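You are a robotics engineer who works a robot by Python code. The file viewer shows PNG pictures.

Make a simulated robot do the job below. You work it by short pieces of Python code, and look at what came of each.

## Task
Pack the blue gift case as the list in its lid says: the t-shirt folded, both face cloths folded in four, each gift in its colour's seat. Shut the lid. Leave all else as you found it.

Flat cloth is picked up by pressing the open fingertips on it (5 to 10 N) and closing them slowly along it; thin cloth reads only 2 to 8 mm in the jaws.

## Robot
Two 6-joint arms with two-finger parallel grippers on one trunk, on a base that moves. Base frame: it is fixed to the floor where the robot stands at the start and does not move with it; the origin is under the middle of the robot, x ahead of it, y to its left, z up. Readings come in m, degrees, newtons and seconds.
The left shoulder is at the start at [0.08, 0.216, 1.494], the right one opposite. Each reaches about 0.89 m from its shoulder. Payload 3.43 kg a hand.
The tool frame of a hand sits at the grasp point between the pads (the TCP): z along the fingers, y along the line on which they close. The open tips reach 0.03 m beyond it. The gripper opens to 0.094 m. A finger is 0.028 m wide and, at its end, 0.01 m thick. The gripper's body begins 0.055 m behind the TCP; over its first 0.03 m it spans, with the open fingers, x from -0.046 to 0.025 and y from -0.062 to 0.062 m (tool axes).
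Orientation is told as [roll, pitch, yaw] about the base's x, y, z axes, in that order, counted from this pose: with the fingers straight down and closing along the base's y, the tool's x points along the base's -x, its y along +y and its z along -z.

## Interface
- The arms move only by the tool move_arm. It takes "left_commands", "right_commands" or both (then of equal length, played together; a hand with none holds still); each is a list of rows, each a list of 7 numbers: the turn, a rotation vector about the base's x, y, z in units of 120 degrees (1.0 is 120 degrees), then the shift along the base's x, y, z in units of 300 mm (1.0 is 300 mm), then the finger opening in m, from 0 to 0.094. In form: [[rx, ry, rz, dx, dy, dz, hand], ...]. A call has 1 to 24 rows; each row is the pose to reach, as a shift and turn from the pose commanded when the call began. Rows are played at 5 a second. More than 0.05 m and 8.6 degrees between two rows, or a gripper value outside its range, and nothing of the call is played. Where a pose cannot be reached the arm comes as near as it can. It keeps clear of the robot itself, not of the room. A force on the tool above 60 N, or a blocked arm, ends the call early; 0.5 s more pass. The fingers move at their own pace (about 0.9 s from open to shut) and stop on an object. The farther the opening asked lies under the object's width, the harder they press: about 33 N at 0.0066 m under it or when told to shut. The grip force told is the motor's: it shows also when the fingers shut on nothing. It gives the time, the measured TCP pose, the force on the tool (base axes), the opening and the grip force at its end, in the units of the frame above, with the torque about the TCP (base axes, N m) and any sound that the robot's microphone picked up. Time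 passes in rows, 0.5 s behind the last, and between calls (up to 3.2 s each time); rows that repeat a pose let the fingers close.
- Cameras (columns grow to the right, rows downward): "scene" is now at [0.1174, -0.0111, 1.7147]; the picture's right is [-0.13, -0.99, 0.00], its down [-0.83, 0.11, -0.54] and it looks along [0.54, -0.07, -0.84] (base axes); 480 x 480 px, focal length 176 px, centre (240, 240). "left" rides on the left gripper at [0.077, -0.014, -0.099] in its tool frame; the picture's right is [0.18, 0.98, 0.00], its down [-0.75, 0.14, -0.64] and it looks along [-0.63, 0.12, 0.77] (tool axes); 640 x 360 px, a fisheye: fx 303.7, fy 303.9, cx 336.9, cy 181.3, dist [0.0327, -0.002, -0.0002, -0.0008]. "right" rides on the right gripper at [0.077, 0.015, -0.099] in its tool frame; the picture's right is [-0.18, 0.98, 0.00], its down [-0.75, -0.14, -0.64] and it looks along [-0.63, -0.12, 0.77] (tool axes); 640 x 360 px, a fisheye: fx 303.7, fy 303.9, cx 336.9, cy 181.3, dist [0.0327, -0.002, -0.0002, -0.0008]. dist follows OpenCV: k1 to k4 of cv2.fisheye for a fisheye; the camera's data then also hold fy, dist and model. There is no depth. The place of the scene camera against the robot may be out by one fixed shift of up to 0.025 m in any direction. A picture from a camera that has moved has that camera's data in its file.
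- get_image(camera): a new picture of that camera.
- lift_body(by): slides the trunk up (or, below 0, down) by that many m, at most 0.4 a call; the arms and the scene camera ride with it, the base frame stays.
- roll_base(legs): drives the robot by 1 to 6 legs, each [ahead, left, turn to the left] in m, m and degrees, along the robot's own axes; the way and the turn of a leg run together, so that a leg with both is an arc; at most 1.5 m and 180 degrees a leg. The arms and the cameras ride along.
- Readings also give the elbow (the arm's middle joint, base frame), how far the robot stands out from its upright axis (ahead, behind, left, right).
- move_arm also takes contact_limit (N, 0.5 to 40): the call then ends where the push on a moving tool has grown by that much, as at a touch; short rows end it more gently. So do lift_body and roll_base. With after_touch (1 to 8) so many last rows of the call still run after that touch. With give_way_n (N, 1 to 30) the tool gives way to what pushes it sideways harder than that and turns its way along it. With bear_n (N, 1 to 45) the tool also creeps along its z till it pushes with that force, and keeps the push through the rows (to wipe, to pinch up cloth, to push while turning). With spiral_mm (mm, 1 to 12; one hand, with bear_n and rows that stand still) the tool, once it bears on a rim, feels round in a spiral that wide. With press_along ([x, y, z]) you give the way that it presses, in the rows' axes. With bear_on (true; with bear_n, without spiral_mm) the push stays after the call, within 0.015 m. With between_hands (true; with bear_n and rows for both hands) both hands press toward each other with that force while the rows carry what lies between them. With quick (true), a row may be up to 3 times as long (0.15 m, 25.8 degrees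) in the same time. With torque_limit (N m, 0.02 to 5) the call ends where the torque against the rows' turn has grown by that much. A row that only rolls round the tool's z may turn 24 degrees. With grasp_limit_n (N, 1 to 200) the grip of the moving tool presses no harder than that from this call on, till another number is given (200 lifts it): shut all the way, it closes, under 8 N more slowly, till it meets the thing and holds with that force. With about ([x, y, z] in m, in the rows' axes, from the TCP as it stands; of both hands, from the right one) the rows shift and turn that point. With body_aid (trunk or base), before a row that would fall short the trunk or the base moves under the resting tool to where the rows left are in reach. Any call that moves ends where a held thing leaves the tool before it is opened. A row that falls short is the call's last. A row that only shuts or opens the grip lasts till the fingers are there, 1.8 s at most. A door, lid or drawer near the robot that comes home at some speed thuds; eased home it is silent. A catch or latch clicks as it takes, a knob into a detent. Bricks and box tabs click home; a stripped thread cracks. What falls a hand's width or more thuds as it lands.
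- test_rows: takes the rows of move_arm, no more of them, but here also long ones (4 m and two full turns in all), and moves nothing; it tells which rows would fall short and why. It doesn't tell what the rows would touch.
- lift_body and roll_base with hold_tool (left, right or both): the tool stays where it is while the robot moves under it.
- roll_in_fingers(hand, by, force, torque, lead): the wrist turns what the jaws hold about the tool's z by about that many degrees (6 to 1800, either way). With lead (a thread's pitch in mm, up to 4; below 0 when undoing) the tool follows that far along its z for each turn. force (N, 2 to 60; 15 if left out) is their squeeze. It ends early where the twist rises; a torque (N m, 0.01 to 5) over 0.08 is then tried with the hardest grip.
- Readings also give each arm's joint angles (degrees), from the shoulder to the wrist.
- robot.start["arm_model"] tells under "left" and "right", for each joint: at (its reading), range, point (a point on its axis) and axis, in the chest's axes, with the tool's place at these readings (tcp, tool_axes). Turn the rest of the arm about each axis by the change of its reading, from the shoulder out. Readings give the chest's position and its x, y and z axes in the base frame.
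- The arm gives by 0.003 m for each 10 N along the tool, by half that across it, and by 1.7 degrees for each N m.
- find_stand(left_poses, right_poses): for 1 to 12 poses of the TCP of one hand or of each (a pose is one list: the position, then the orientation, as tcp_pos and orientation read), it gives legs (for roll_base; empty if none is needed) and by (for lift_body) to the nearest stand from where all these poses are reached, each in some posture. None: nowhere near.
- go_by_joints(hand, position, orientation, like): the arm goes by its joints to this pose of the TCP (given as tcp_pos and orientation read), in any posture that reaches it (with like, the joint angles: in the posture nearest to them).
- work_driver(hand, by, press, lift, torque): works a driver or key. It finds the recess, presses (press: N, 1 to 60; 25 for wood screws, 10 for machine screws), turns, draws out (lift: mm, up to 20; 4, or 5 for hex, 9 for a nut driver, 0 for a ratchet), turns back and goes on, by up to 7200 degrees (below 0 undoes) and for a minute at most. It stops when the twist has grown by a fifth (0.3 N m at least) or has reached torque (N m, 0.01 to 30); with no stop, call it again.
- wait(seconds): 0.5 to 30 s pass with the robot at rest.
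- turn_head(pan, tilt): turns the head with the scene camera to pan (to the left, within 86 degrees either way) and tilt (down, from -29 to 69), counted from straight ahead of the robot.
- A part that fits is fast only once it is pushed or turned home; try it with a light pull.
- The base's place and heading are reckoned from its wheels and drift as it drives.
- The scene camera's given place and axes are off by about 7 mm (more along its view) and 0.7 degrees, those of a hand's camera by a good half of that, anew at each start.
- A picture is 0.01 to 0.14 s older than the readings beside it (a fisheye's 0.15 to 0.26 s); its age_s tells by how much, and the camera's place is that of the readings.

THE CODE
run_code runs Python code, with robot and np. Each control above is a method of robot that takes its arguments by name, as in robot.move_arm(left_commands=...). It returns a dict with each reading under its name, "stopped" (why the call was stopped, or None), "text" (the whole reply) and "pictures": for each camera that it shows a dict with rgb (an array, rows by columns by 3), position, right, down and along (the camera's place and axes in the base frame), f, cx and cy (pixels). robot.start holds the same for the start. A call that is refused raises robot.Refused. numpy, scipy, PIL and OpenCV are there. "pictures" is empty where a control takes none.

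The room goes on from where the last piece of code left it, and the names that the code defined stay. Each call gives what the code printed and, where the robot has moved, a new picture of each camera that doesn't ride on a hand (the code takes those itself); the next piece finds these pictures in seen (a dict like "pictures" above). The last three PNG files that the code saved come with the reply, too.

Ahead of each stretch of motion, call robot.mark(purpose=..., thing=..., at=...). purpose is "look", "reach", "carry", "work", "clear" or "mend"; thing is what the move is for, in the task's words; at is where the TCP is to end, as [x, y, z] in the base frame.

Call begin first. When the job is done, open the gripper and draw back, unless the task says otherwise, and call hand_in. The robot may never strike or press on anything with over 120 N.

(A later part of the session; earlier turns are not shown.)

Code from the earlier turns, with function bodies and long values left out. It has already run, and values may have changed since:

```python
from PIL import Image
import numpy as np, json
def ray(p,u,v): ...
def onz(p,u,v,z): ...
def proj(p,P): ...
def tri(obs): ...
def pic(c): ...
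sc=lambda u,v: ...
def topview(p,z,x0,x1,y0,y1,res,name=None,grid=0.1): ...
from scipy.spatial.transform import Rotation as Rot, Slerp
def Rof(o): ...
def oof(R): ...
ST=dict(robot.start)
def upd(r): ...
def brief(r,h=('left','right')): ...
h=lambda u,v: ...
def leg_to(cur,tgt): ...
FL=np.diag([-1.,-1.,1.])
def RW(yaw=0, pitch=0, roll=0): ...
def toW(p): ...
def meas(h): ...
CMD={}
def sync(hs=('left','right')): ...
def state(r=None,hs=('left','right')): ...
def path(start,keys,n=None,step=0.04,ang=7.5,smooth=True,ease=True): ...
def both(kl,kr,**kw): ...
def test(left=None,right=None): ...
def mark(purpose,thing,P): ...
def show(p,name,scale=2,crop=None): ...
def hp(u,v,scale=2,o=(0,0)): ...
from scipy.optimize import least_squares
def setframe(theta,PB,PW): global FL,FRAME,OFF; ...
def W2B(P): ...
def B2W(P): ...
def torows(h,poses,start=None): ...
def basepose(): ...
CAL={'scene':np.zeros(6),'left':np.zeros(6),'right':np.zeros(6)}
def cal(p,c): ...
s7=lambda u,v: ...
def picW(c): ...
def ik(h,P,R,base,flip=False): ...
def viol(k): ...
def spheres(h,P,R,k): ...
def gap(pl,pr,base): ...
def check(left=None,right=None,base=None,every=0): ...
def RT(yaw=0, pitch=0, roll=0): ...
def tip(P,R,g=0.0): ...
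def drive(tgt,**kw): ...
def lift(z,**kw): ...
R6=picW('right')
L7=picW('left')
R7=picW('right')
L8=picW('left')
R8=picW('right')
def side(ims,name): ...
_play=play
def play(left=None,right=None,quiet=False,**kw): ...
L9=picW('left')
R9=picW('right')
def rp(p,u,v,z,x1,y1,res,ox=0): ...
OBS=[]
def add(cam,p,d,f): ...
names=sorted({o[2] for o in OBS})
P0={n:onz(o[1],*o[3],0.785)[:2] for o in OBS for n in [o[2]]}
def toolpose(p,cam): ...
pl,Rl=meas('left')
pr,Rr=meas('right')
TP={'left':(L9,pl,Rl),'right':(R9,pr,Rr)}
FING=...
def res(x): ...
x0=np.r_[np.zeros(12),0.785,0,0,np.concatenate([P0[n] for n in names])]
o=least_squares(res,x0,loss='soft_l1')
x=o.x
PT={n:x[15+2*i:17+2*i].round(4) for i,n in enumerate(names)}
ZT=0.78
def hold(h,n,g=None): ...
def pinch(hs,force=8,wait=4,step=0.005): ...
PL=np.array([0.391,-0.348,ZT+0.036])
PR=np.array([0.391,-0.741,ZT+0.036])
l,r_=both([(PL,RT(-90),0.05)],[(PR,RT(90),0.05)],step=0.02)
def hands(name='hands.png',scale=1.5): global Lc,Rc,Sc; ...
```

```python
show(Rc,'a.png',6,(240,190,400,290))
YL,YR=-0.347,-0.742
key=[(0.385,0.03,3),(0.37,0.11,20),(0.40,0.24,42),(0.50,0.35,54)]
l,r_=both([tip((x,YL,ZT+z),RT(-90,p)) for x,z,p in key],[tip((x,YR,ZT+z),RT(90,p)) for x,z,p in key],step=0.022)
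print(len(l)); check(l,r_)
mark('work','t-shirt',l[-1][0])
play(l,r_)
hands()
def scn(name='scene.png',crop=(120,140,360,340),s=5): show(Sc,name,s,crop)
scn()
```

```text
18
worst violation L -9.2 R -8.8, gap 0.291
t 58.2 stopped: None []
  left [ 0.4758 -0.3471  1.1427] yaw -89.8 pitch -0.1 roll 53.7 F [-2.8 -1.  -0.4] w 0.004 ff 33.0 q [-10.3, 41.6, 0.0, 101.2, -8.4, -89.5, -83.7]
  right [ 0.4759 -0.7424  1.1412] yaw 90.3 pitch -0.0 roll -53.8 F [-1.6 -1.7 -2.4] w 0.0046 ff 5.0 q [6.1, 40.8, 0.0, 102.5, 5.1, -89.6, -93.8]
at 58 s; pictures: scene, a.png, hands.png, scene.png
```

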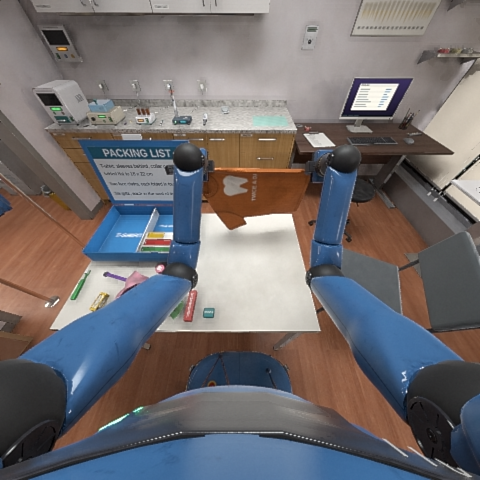

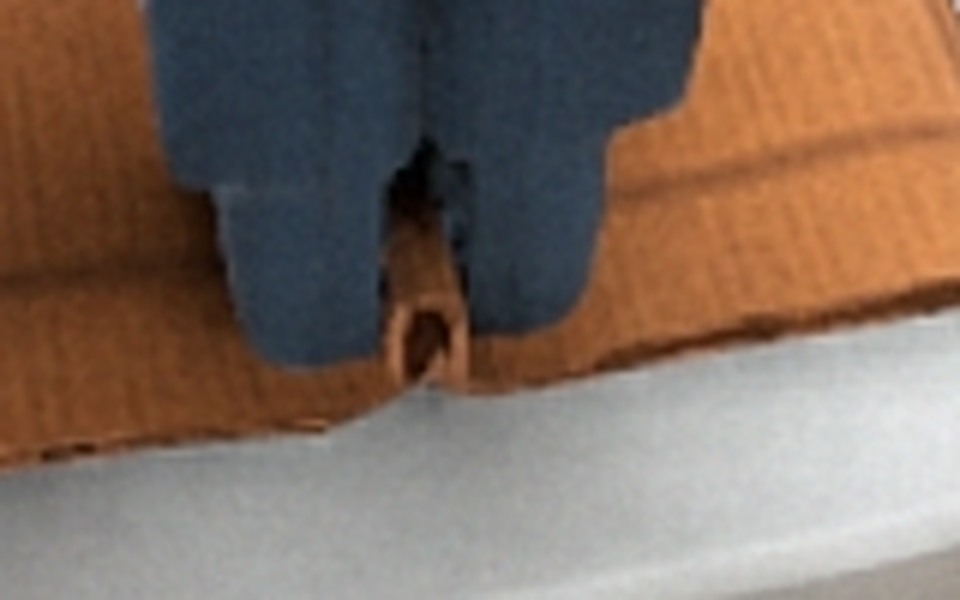

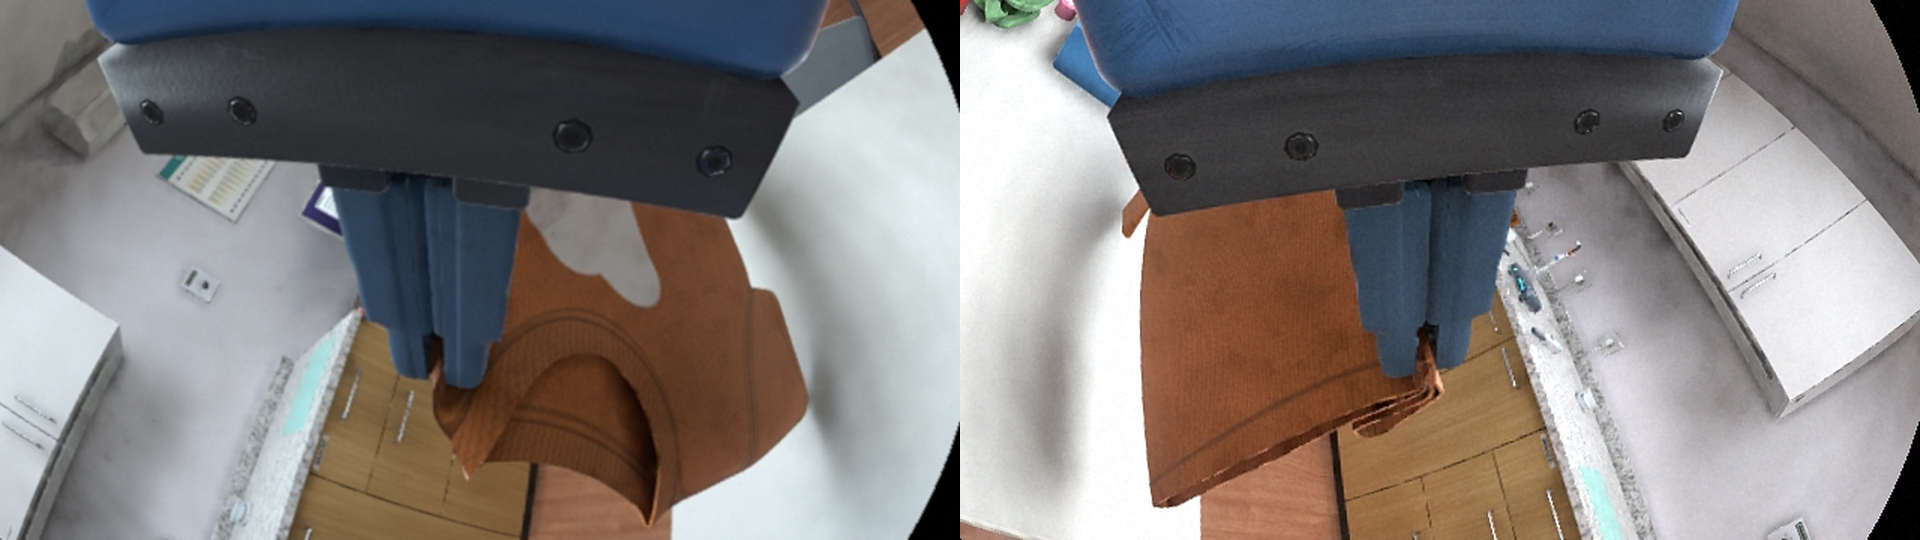

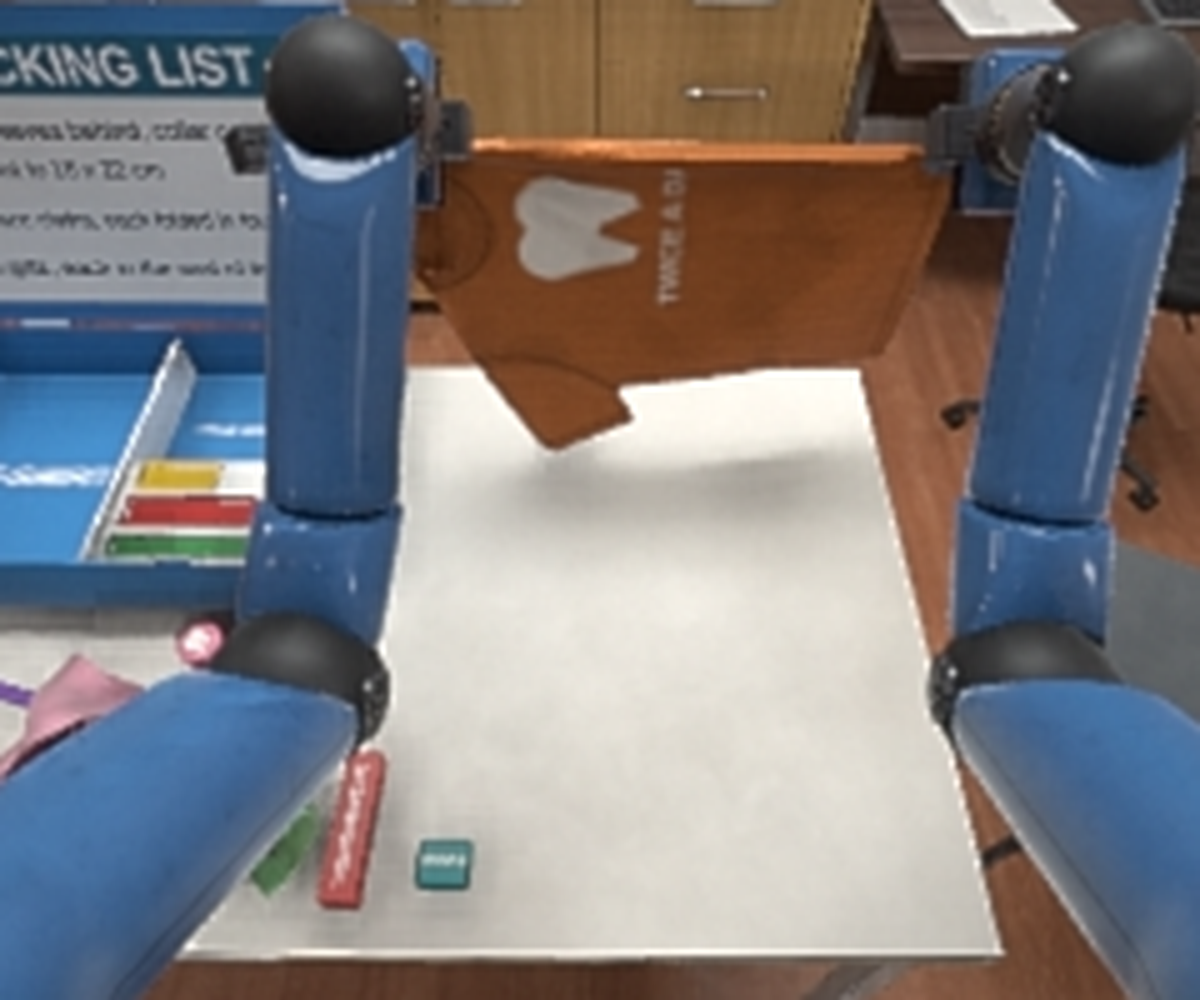

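```python
key=[(0.47,0.318,53),(0.40,0.255,50),(0.25,0.115,44),(0.165,0.032,40),(0.135,0.014,40)]
l,r_=both([tip((x,YL,ZT+z),RT(-90,p)) for x,z,p in key],[tip((x,YR,ZT+z),RT(90,p)) for x,z,p in key],step=0.021)
print(len(l)); check(l,r_)
mark('work','t-shirt',l[-1][0])
play(l,r_)
hands(); scn()
```

```text
24
worst violation L -13.1 R -11.6, gap 0.276
Traceback (most recent call last):
  File "code21", line 6, in <module>
    play(l,r_)
    ~~~~^^^^^^
  File "code15", line 5, in play
    if 'every row is in reach' not in t: raise RuntimeError('not played: '+t)
                                         ^^^^^^^^^^^^^^^^^^^^^^^^^^^^^^^^^^^^
RuntimeError: not played: right hand would fall short: row 24 (row 24: the arm would meet the robot's body; short by 0.007 m and 0.0 degrees; the last pose is in reach with the trunk moved by 0.15 m; with body_aid the robot looks for a place from which the rows are in reach)
at 58 s; pictures: scene
```

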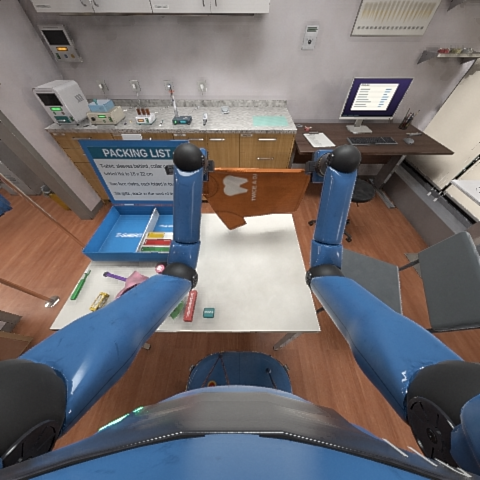

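```python
key=[(0.475,0.318,52),(0.405,0.255,47),(0.255,0.115,38),(0.17,0.032,31),(0.14,0.012,30)]
l,r_=both([tip((x,YL,ZT+z),RT(-90,p)) for x,z,p in key],[tip((x,YR,ZT+z),RT(90,p)) for x,z,p in key],step=0.021)
print(len(l)); check(l,r_)
mark('work','t-shirt',l[-1][0])
play(l,r_)
hands(); scn()
```

```text
23
worst violation L -14.5 R -13.1, gap 0.283
t 63.3 stopped: None []
  left [ 0.1239 -0.3466  0.8144] yaw -90.1 pitch -0.1 roll 29.8 F [-0.9  3.9 -0.1] w 0.004 ff 32.7 q [-24.0, -21.9, 0.0, 129.7, -11.8, -80.4, -67.1]
  right [ 0.1246 -0.7417  0.8127] yaw 90.2 pitch -0.1 roll -30.1 F [-1.2 -2.1  0.6] w 0.0048 ff 5.6 q [14.5, -24.2, 0.0, 130.8, 7.4, -77.4, -104.4]
at 63 s; pictures: scene, hands.png, scene.png
```

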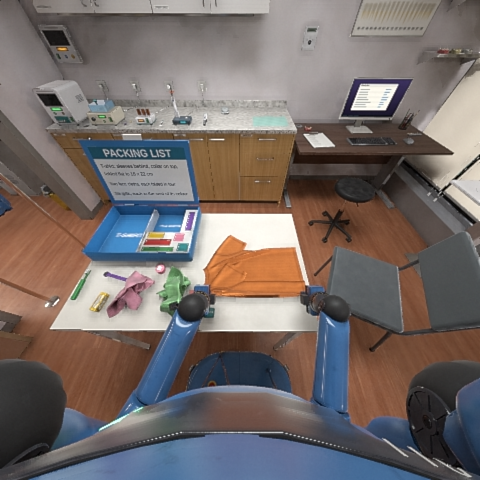

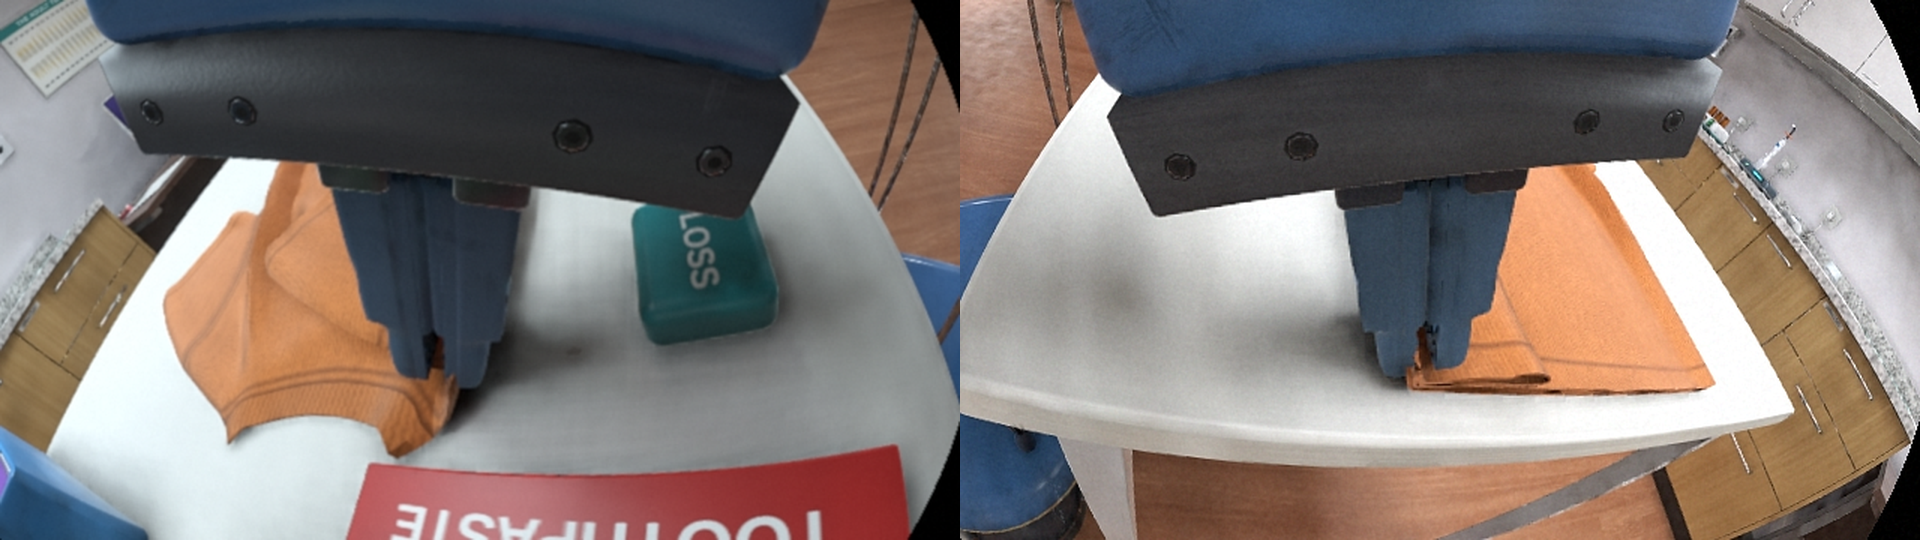

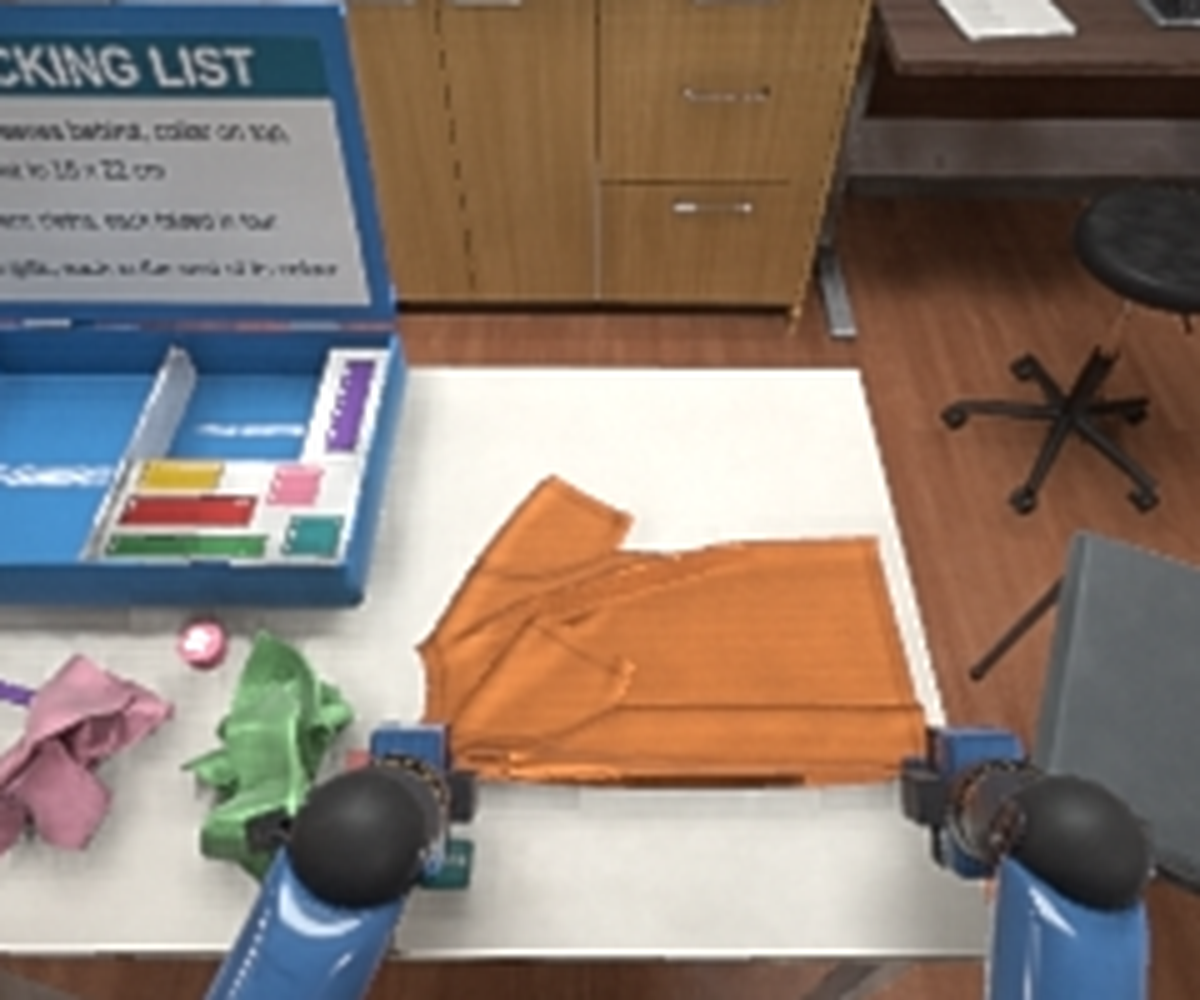

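```python
key=[(0.139,0.016,29,0.022),(0.131,0.03,24,0.026),(0.125,0.05,20,0.03)]
l=[tip((x,YL,ZT+z),RT(-90,p),g) for x,z,p,g in key]; r_=[tip((x,YR,ZT+z),RT(90,p),g) for x,z,p,g in key]
l=[l[0]]*3+l[1:]; r_=[r_[0]]*3+r_[1:]
l2=path(l[-1],[tip((0.22,YL,ZT+0.085),RT(-90,18),0.04),tip((0.34,YL-0.005,ZT+0.085),RT(-90,8),0.04)],n=7)
r2=path(r_[-1],[tip((0.22,YR,ZT+0.085),RT(90,18),0.04),tip((0.34,YR,ZT+0.085),RT(90,8),0.04)],n=7)
l+=l2; r_+=r2; check(l,r_)
mark('clear','t-shirt',l[-1][0])
play(l,r_)
hands()
ZC=0.783
side([topview(Lc,ZC,0.05,0.55,-0.7,-0.25,0.0006,None,0.05),topview(Rc,ZC,0.05,0.55,-0.85,-0.4,0.0006,None,0.05)],'b.png')
topview(Sc,ZC,0.0,0.6,-0.85,-0.2,0.0007,'a.png',0.05)
```

```text
worst violation L -0.2 R 0.1, gap 0.284
t 66.3 stopped: None []
  left [ 0.3352 -0.3511  0.8908] yaw -90.3 pitch -0.1 roll 7.6 F [-2.7  0.1 -0.1] w 0.0392 ff 0.0 q [-10.8, 26.3, 0.0, 92.8, -1.6, -111.6, -80.3]
  right [ 0.3351 -0.7417  0.8896] yaw 90.3 pitch -0.1 roll -7.8 F [-0.5 -1.  -0.4] w 0.0396 ff 0.2 q [5.9, 25.2, 0.0, 94.4, 0.7, -111.8, -95.9]
at 66 s; pictures: scene, hands.png, b.png, a.png
```

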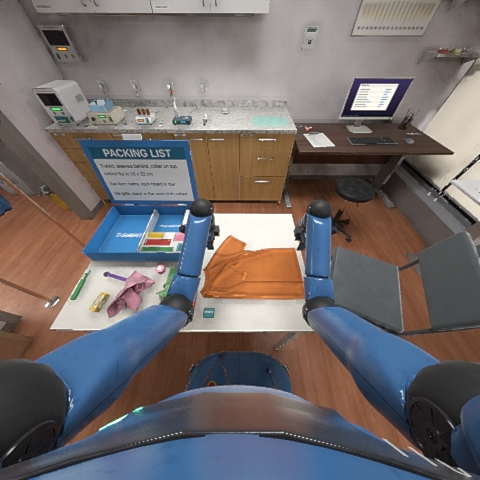

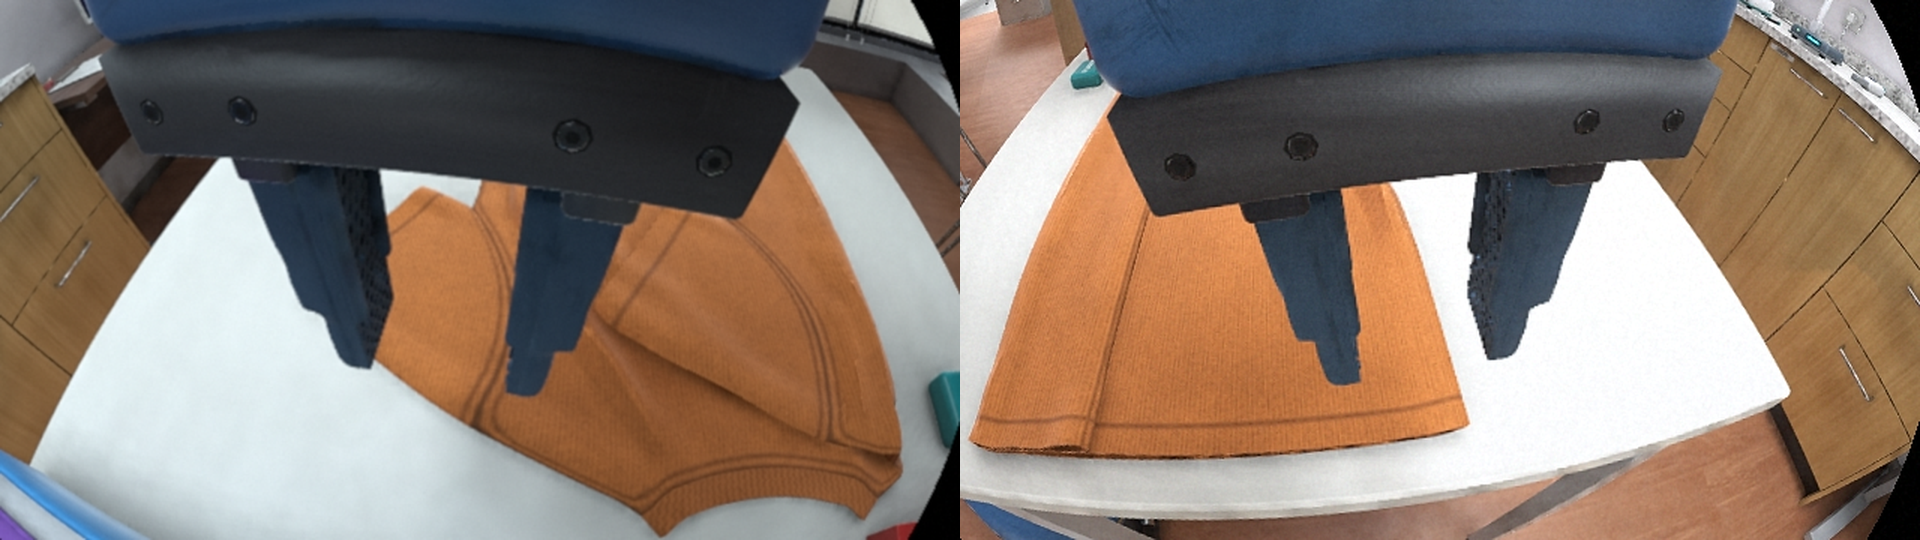

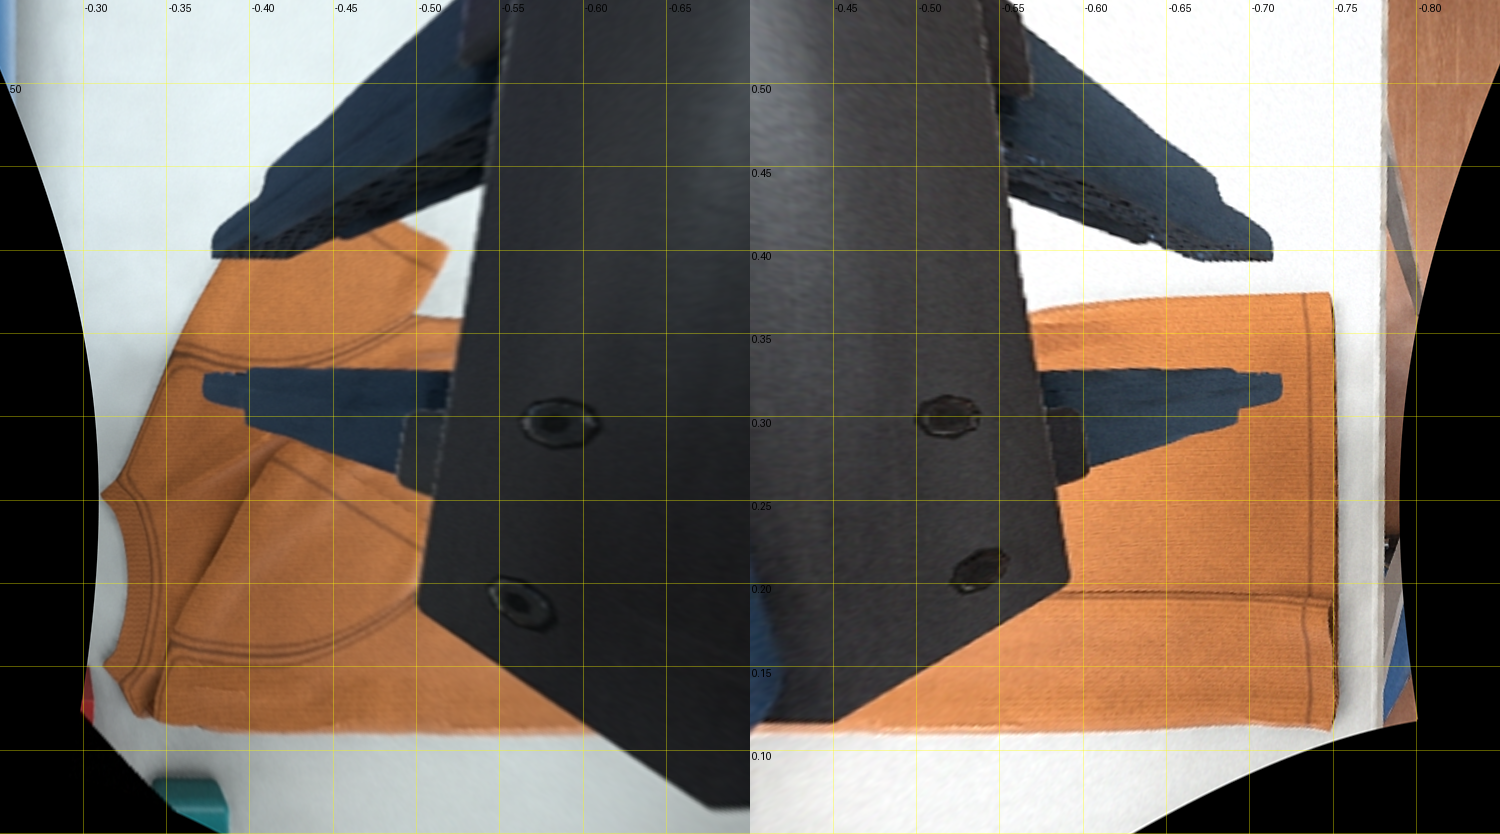

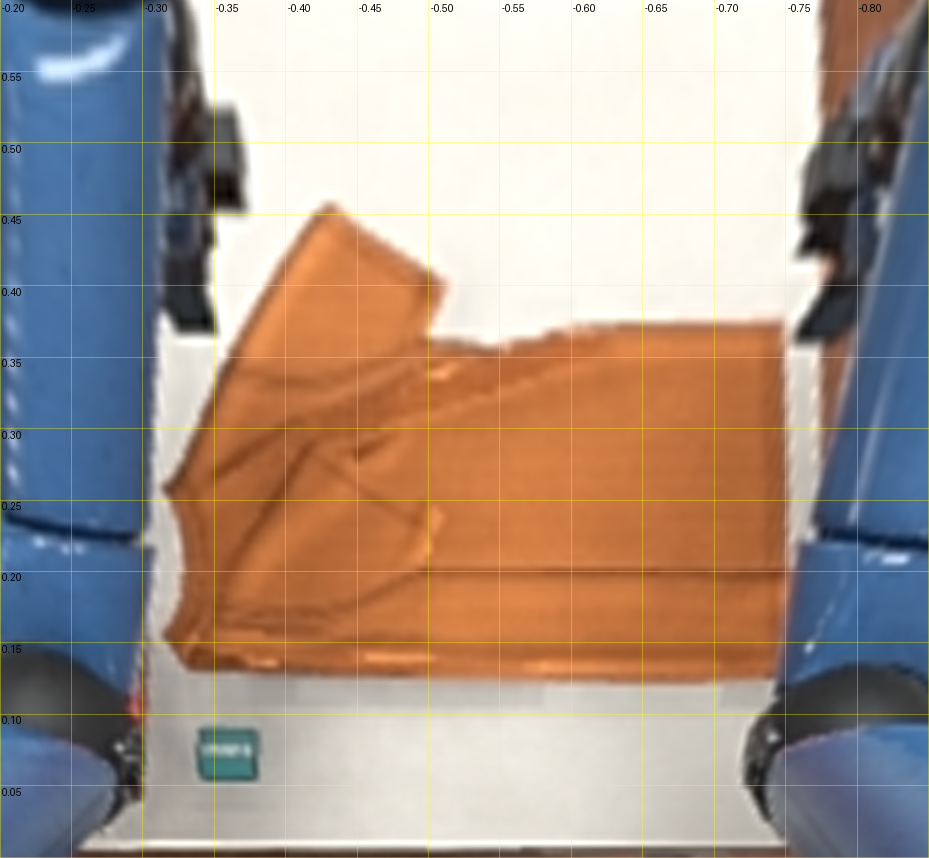

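```python
def pinch(hs,force=8,wait=3,step=0.005,shift=None):
    g0=max(CMD[h][2] for h in hs); k=int(np.ceil((g0-0.014)/step)); a={}
    for h in hs:
        p,R,g=CMD[h]; gs=[g]*wait+list(np.linspace(g,0.014,k+1)[1:])+[0,0]
        sh=np.array((shift or {}).get(h,[0,0,0]),float)
        a[h]=[(p+sh*min(1,(g-max(x,0.004))/(g-0.004)),R,float(x)) for x in gs]
    r=_play(**a,bear_n=force); return r
PL=np.array([0.424,-0.432,ZT+0.036]); PR=np.array([0.354,-0.733,ZT+0.036])
l,r_=both([(PL+[-0.012,0.01,0.03],RT(-90,1),0.032),(PL,RT(-90),0.03)],[(PR+[0,0,0.03],RT(90,1),0.032),(PR,RT(90),0.03)],step=0.022)
check(l,r_); mark('reach','t-shirt',PL)
play(l,r_)
r=pinch(['left','right'],shift={'left':[-0.005,0,0],'right':[-0.012,0,0]})
hands(); scn()
```

```text
worst violation L -0.8 R -1.5, gap 0.209
t 68.2 stopped: None []
  left [ 0.4235 -0.4315  0.8123] yaw -90.1 pitch -0.1 roll -0.3 F [-1.4  0.   1. ] w 0.0294 ff 0.4 q [-16.1, 52.3, 0.0, 31.4, 0.0, -84.1, -74.1]
  right [ 0.3537 -0.7332  0.8127] yaw 90.3 pitch -0.2 roll 0.0 F [-1.1 -1.5  7.9] w 0.0296 ff 0.1 q [4.5, 29.3, 0.0, 73.6, -0.2, -102.9, -94.7]
t 70.3 stopped: None []
  left [ 0.4199 -0.4316  0.8117] yaw -90.1 pitch 0.2 roll 0.0 F [-0.1 -0.   7.9] w 0.002 ff 33.2 q [-16.1, 50.6, 0.0, 34.8, 0.2, -85.3, -74.0]
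  right [ 0.343  -0.7331  0.8128] yaw 90.3 pitch -0.0 roll -0.6 F [ 2.2 -1.2  8.5] w 0.005 ff 7.1 q [4.7, 27.2, 0.0, 77.1, 0.1, -103.7, -94.9]
at 70 s; pictures: scene, hands.png, scene.png
```

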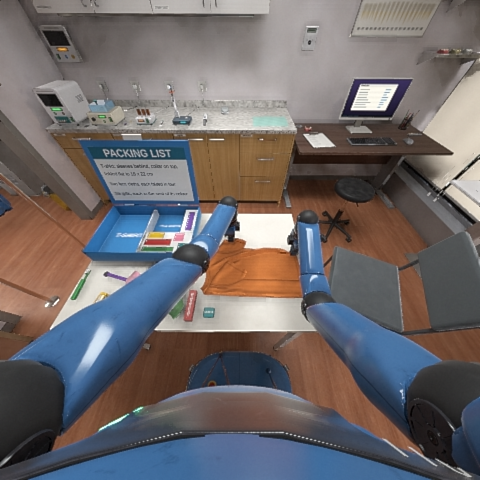

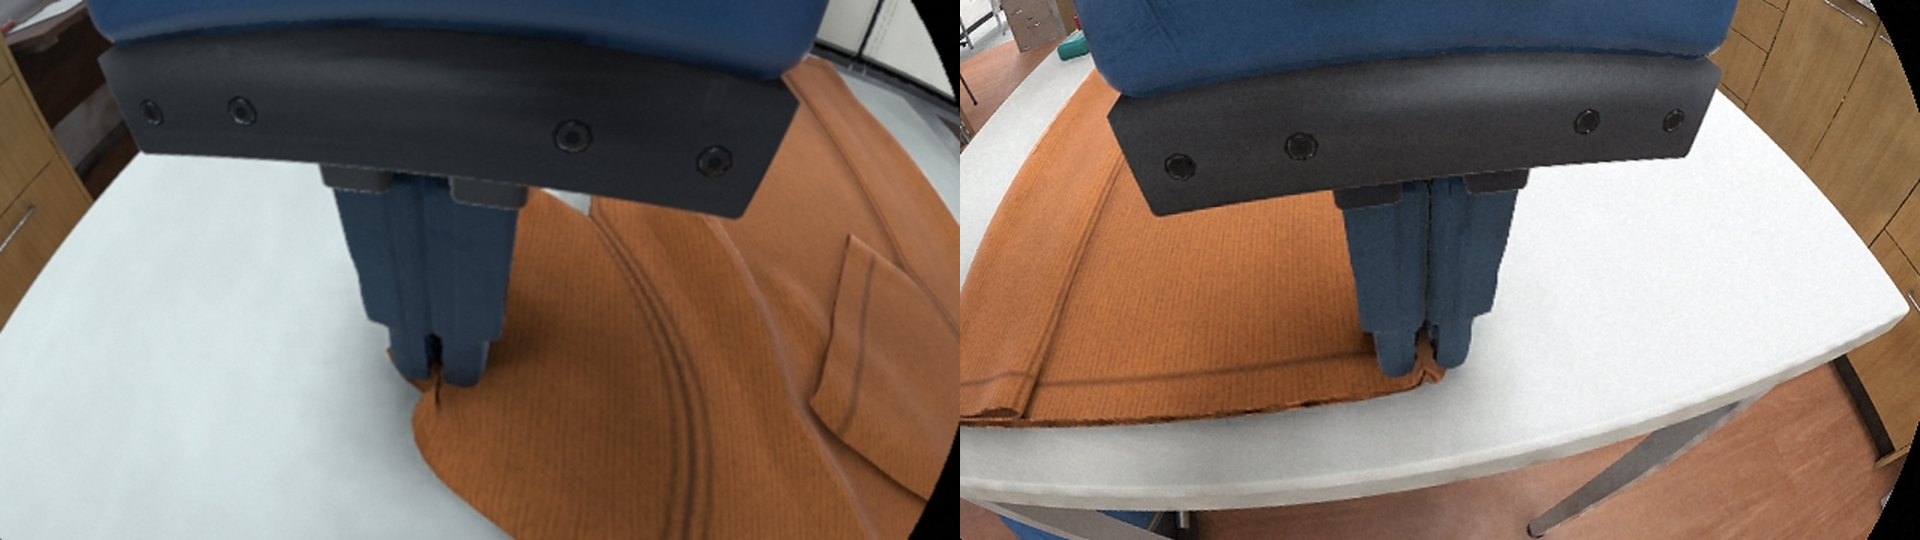

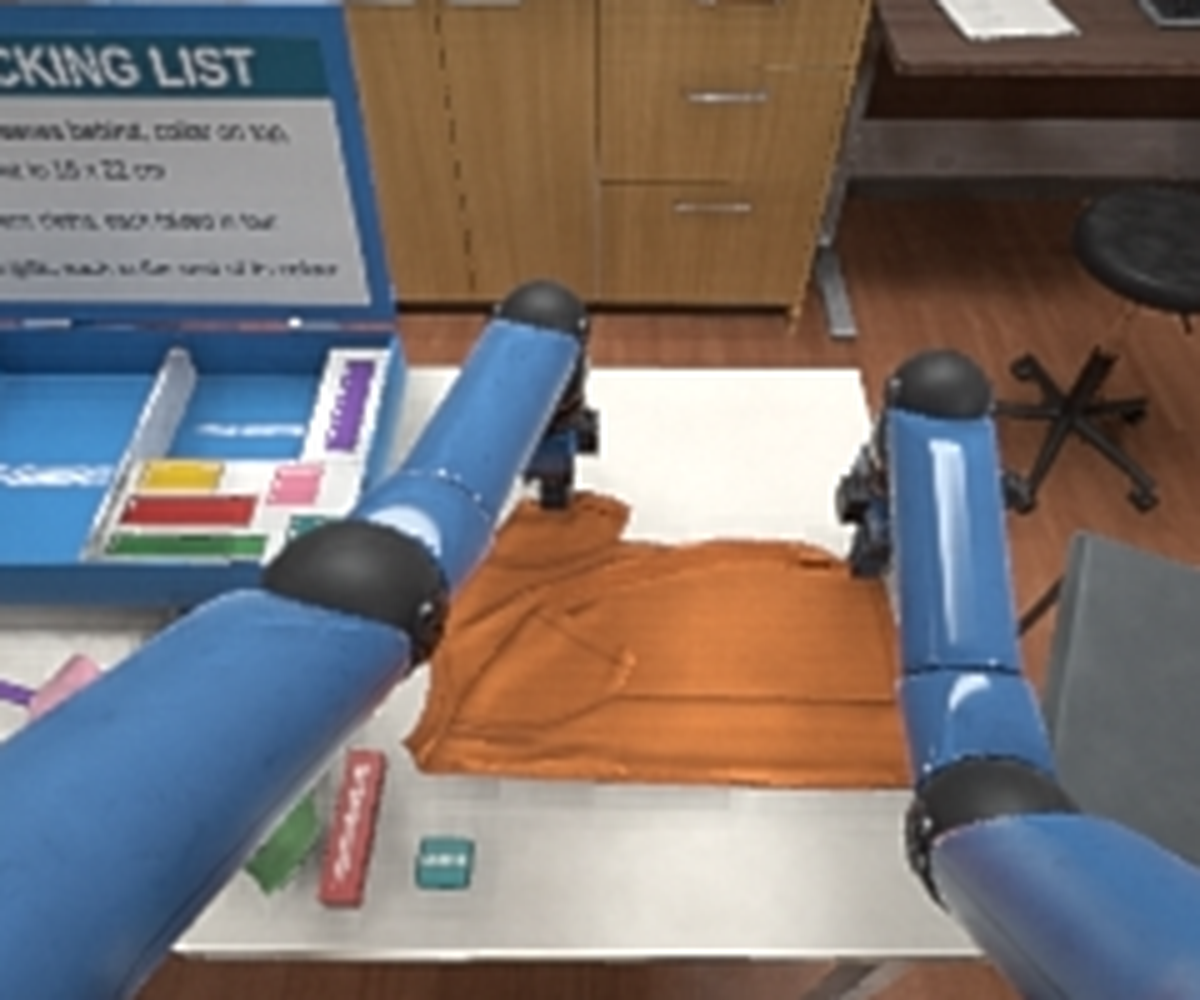

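```python
def sync(hs=('left','right')):
    for h in hs:
        p,R=meas(h); g=CMD[h][2] if h in CMD else 0.094
        f=-(FL@np.array(ST[h+'_wrist_force']))@R[:,2]
        if f>4.5: p=p+R[:,2]*0.0003*f
        CMD[h]=(p,R,g)
sync()
kl=[(0.41,0.035,6),(0.365,0.088,15),(0.30,0.108,22),(0.235,0.08,25),(0.195,0.04,25),(0.178,0.021,25)]
kr=[(0.339,0.015,4),(0.321,0.033,11),(0.297,0.042,18),(0.273,0.035,23),(0.26,0.024,25),(0.254,0.017,25)]
def dense(start,keys,k):
    out=[];K=[start]+keys
    from scipy.interpolate import PchipInterpolator
    s=np.arange(len(K)); f=PchipInterpolator(s,np.array([q[0] for q in K])); sl=Slerp(s,Rot.from_matrix(np.array([q[1] for q in K])))
    t=np.linspace(0,len(keys),k*len(keys)+1)[1:]
    return [(f(u),sl(u).as_matrix(),float(np.interp(u,s,[q[2] for q in K]))) for u in t]
l=dense(CMD['left'],[tip((x,-0.431,ZT+z),RT(-90,p)) for x,z,p in kl],3); r_=dense(CMD['right'],[tip((x,-0.733,ZT+z),RT(90,p)) for x,z,p in kr],3)
check(l,r_); mark('work','t-shirt',l[-1][0])
play(l,r_)
hands(); topview(Sc,ZC+0.003,0.0,0.5,-0.85,-0.2,0.0007,'a.png',0.05)
```

```text
worst violation L -5.8 R -8.9, gap 0.193
t 74.3 stopped: None []
  left [ 0.1636 -0.431   0.8262] yaw -89.8 pitch -0.3 roll 24.6 F [-0.3  0.7  2. ] w 0.002 ff 33.4 q [-34.5, -6.0, 0.0, 120.3, -13.9, -93.6, -58.9]
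  right [ 0.24   -0.7327  0.822 ] yaw 90.0 pitch 0.1 roll -24.4 F [-0.7 -1.6  0. ] w 0.0048 ff 6.8 q [7.2, -2.2, 0.0, 115.5, 3.0, -89.1, -96.5]
at 74 s; pictures: scene, hands.png, a.png
```

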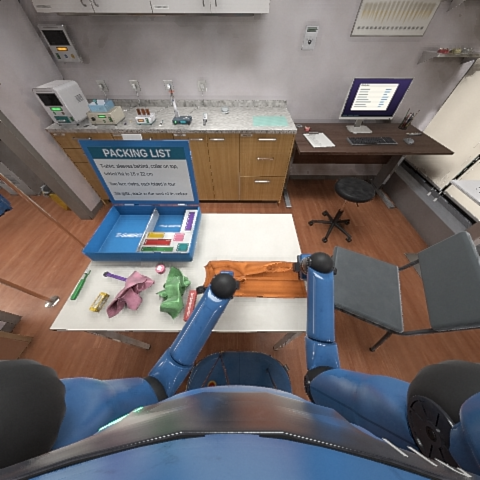

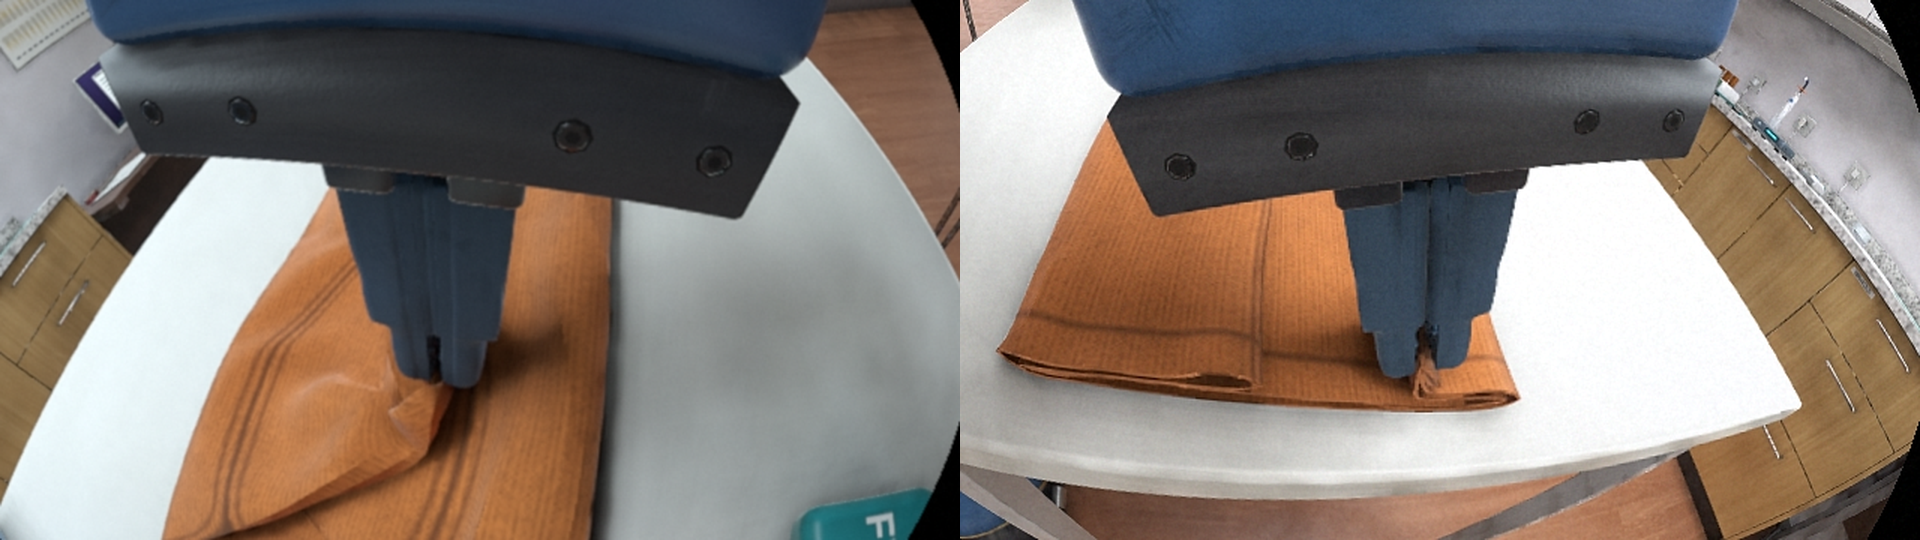

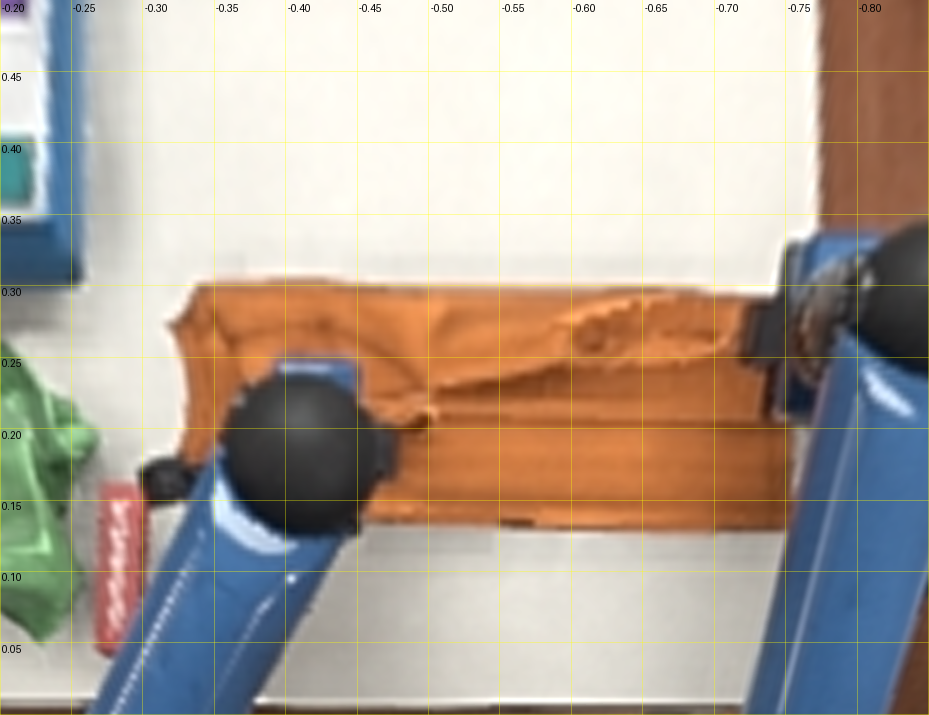

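```python
print(onz(Rc,*hp(38,350,1.5),0.785),onz(Rc,*hp(560,399,1.5),0.785))
kl=[(0.175,0.022,27,0.024),(0.175,0.022,27,0.024),(0.162,0.032,27,0.028),(0.15,0.055,24,0.03),(0.155,0.085,24,0.035),(0.17,0.11,24,0.04),(0.19,0.125,24,0.045)]
kr=[(0.251,0.018,27,0.024),(0.251,0.018,27,0.024),(0.238,0.028,27,0.028),(0.222,0.05,24,0.03),(0.212,0.08,24,0.035),(0.205,0.105,24,0.04),(0.2,0.125,24,0.045)]
yl=[-0.431,-0.431,-0.431,-0.428,-0.41,-0.38,-0.345]
l=[tip((x,y,ZT+z),RT(-90,p),g) for (x,z,p,g),y in zip(kl,yl)]; r_=[tip((x,-0.733,ZT+z),RT(90,p),g) for x,z,p,g in kr]
check(l,r_); mark('clear','t-shirt',l[-1][0])
play(l,r_)
hands(); topview(Sc,ZC+0.003,0.0,0.5,-0.85,-0.2,0.0007,'a.png',0.05)
side([topview(Lc,ZC+0.004,0.05,0.4,-0.7,-0.25,0.0006,None,0.05),topview(Rc,ZC+0.004,0.05,0.4,-0.85,-0.4,0.0006,None,0.05)],'b.png')
```

```text
[ 0.12427655 -0.74736641  0.785     ] [ 0.29537516 -0.75091838  0.785     ]
worst violation L -0.3 R -1.0, gap 0.192
t 76.9 stopped: None []
  left [ 0.1763 -0.345   0.9306] yaw -89.9 pitch -0.6 roll 23.7 F [-2.1  0.9  0.3] w 0.0454 ff 0.0 q [-18.0, -1.0, 0.0, 136.6, -8.3, -112.8, -76.9]
  right [ 0.1859 -0.7329  0.9301] yaw 90.0 pitch 0.1 roll -23.2 F [-1.  -0.9 -2.1] w 0.0446 ff 0.0 q [8.5, -0.9, 0.0, 136.5, 3.6, -112.6, -96.3]
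at 77 s; pictures: scene, hands.png, a.png, b.png
```

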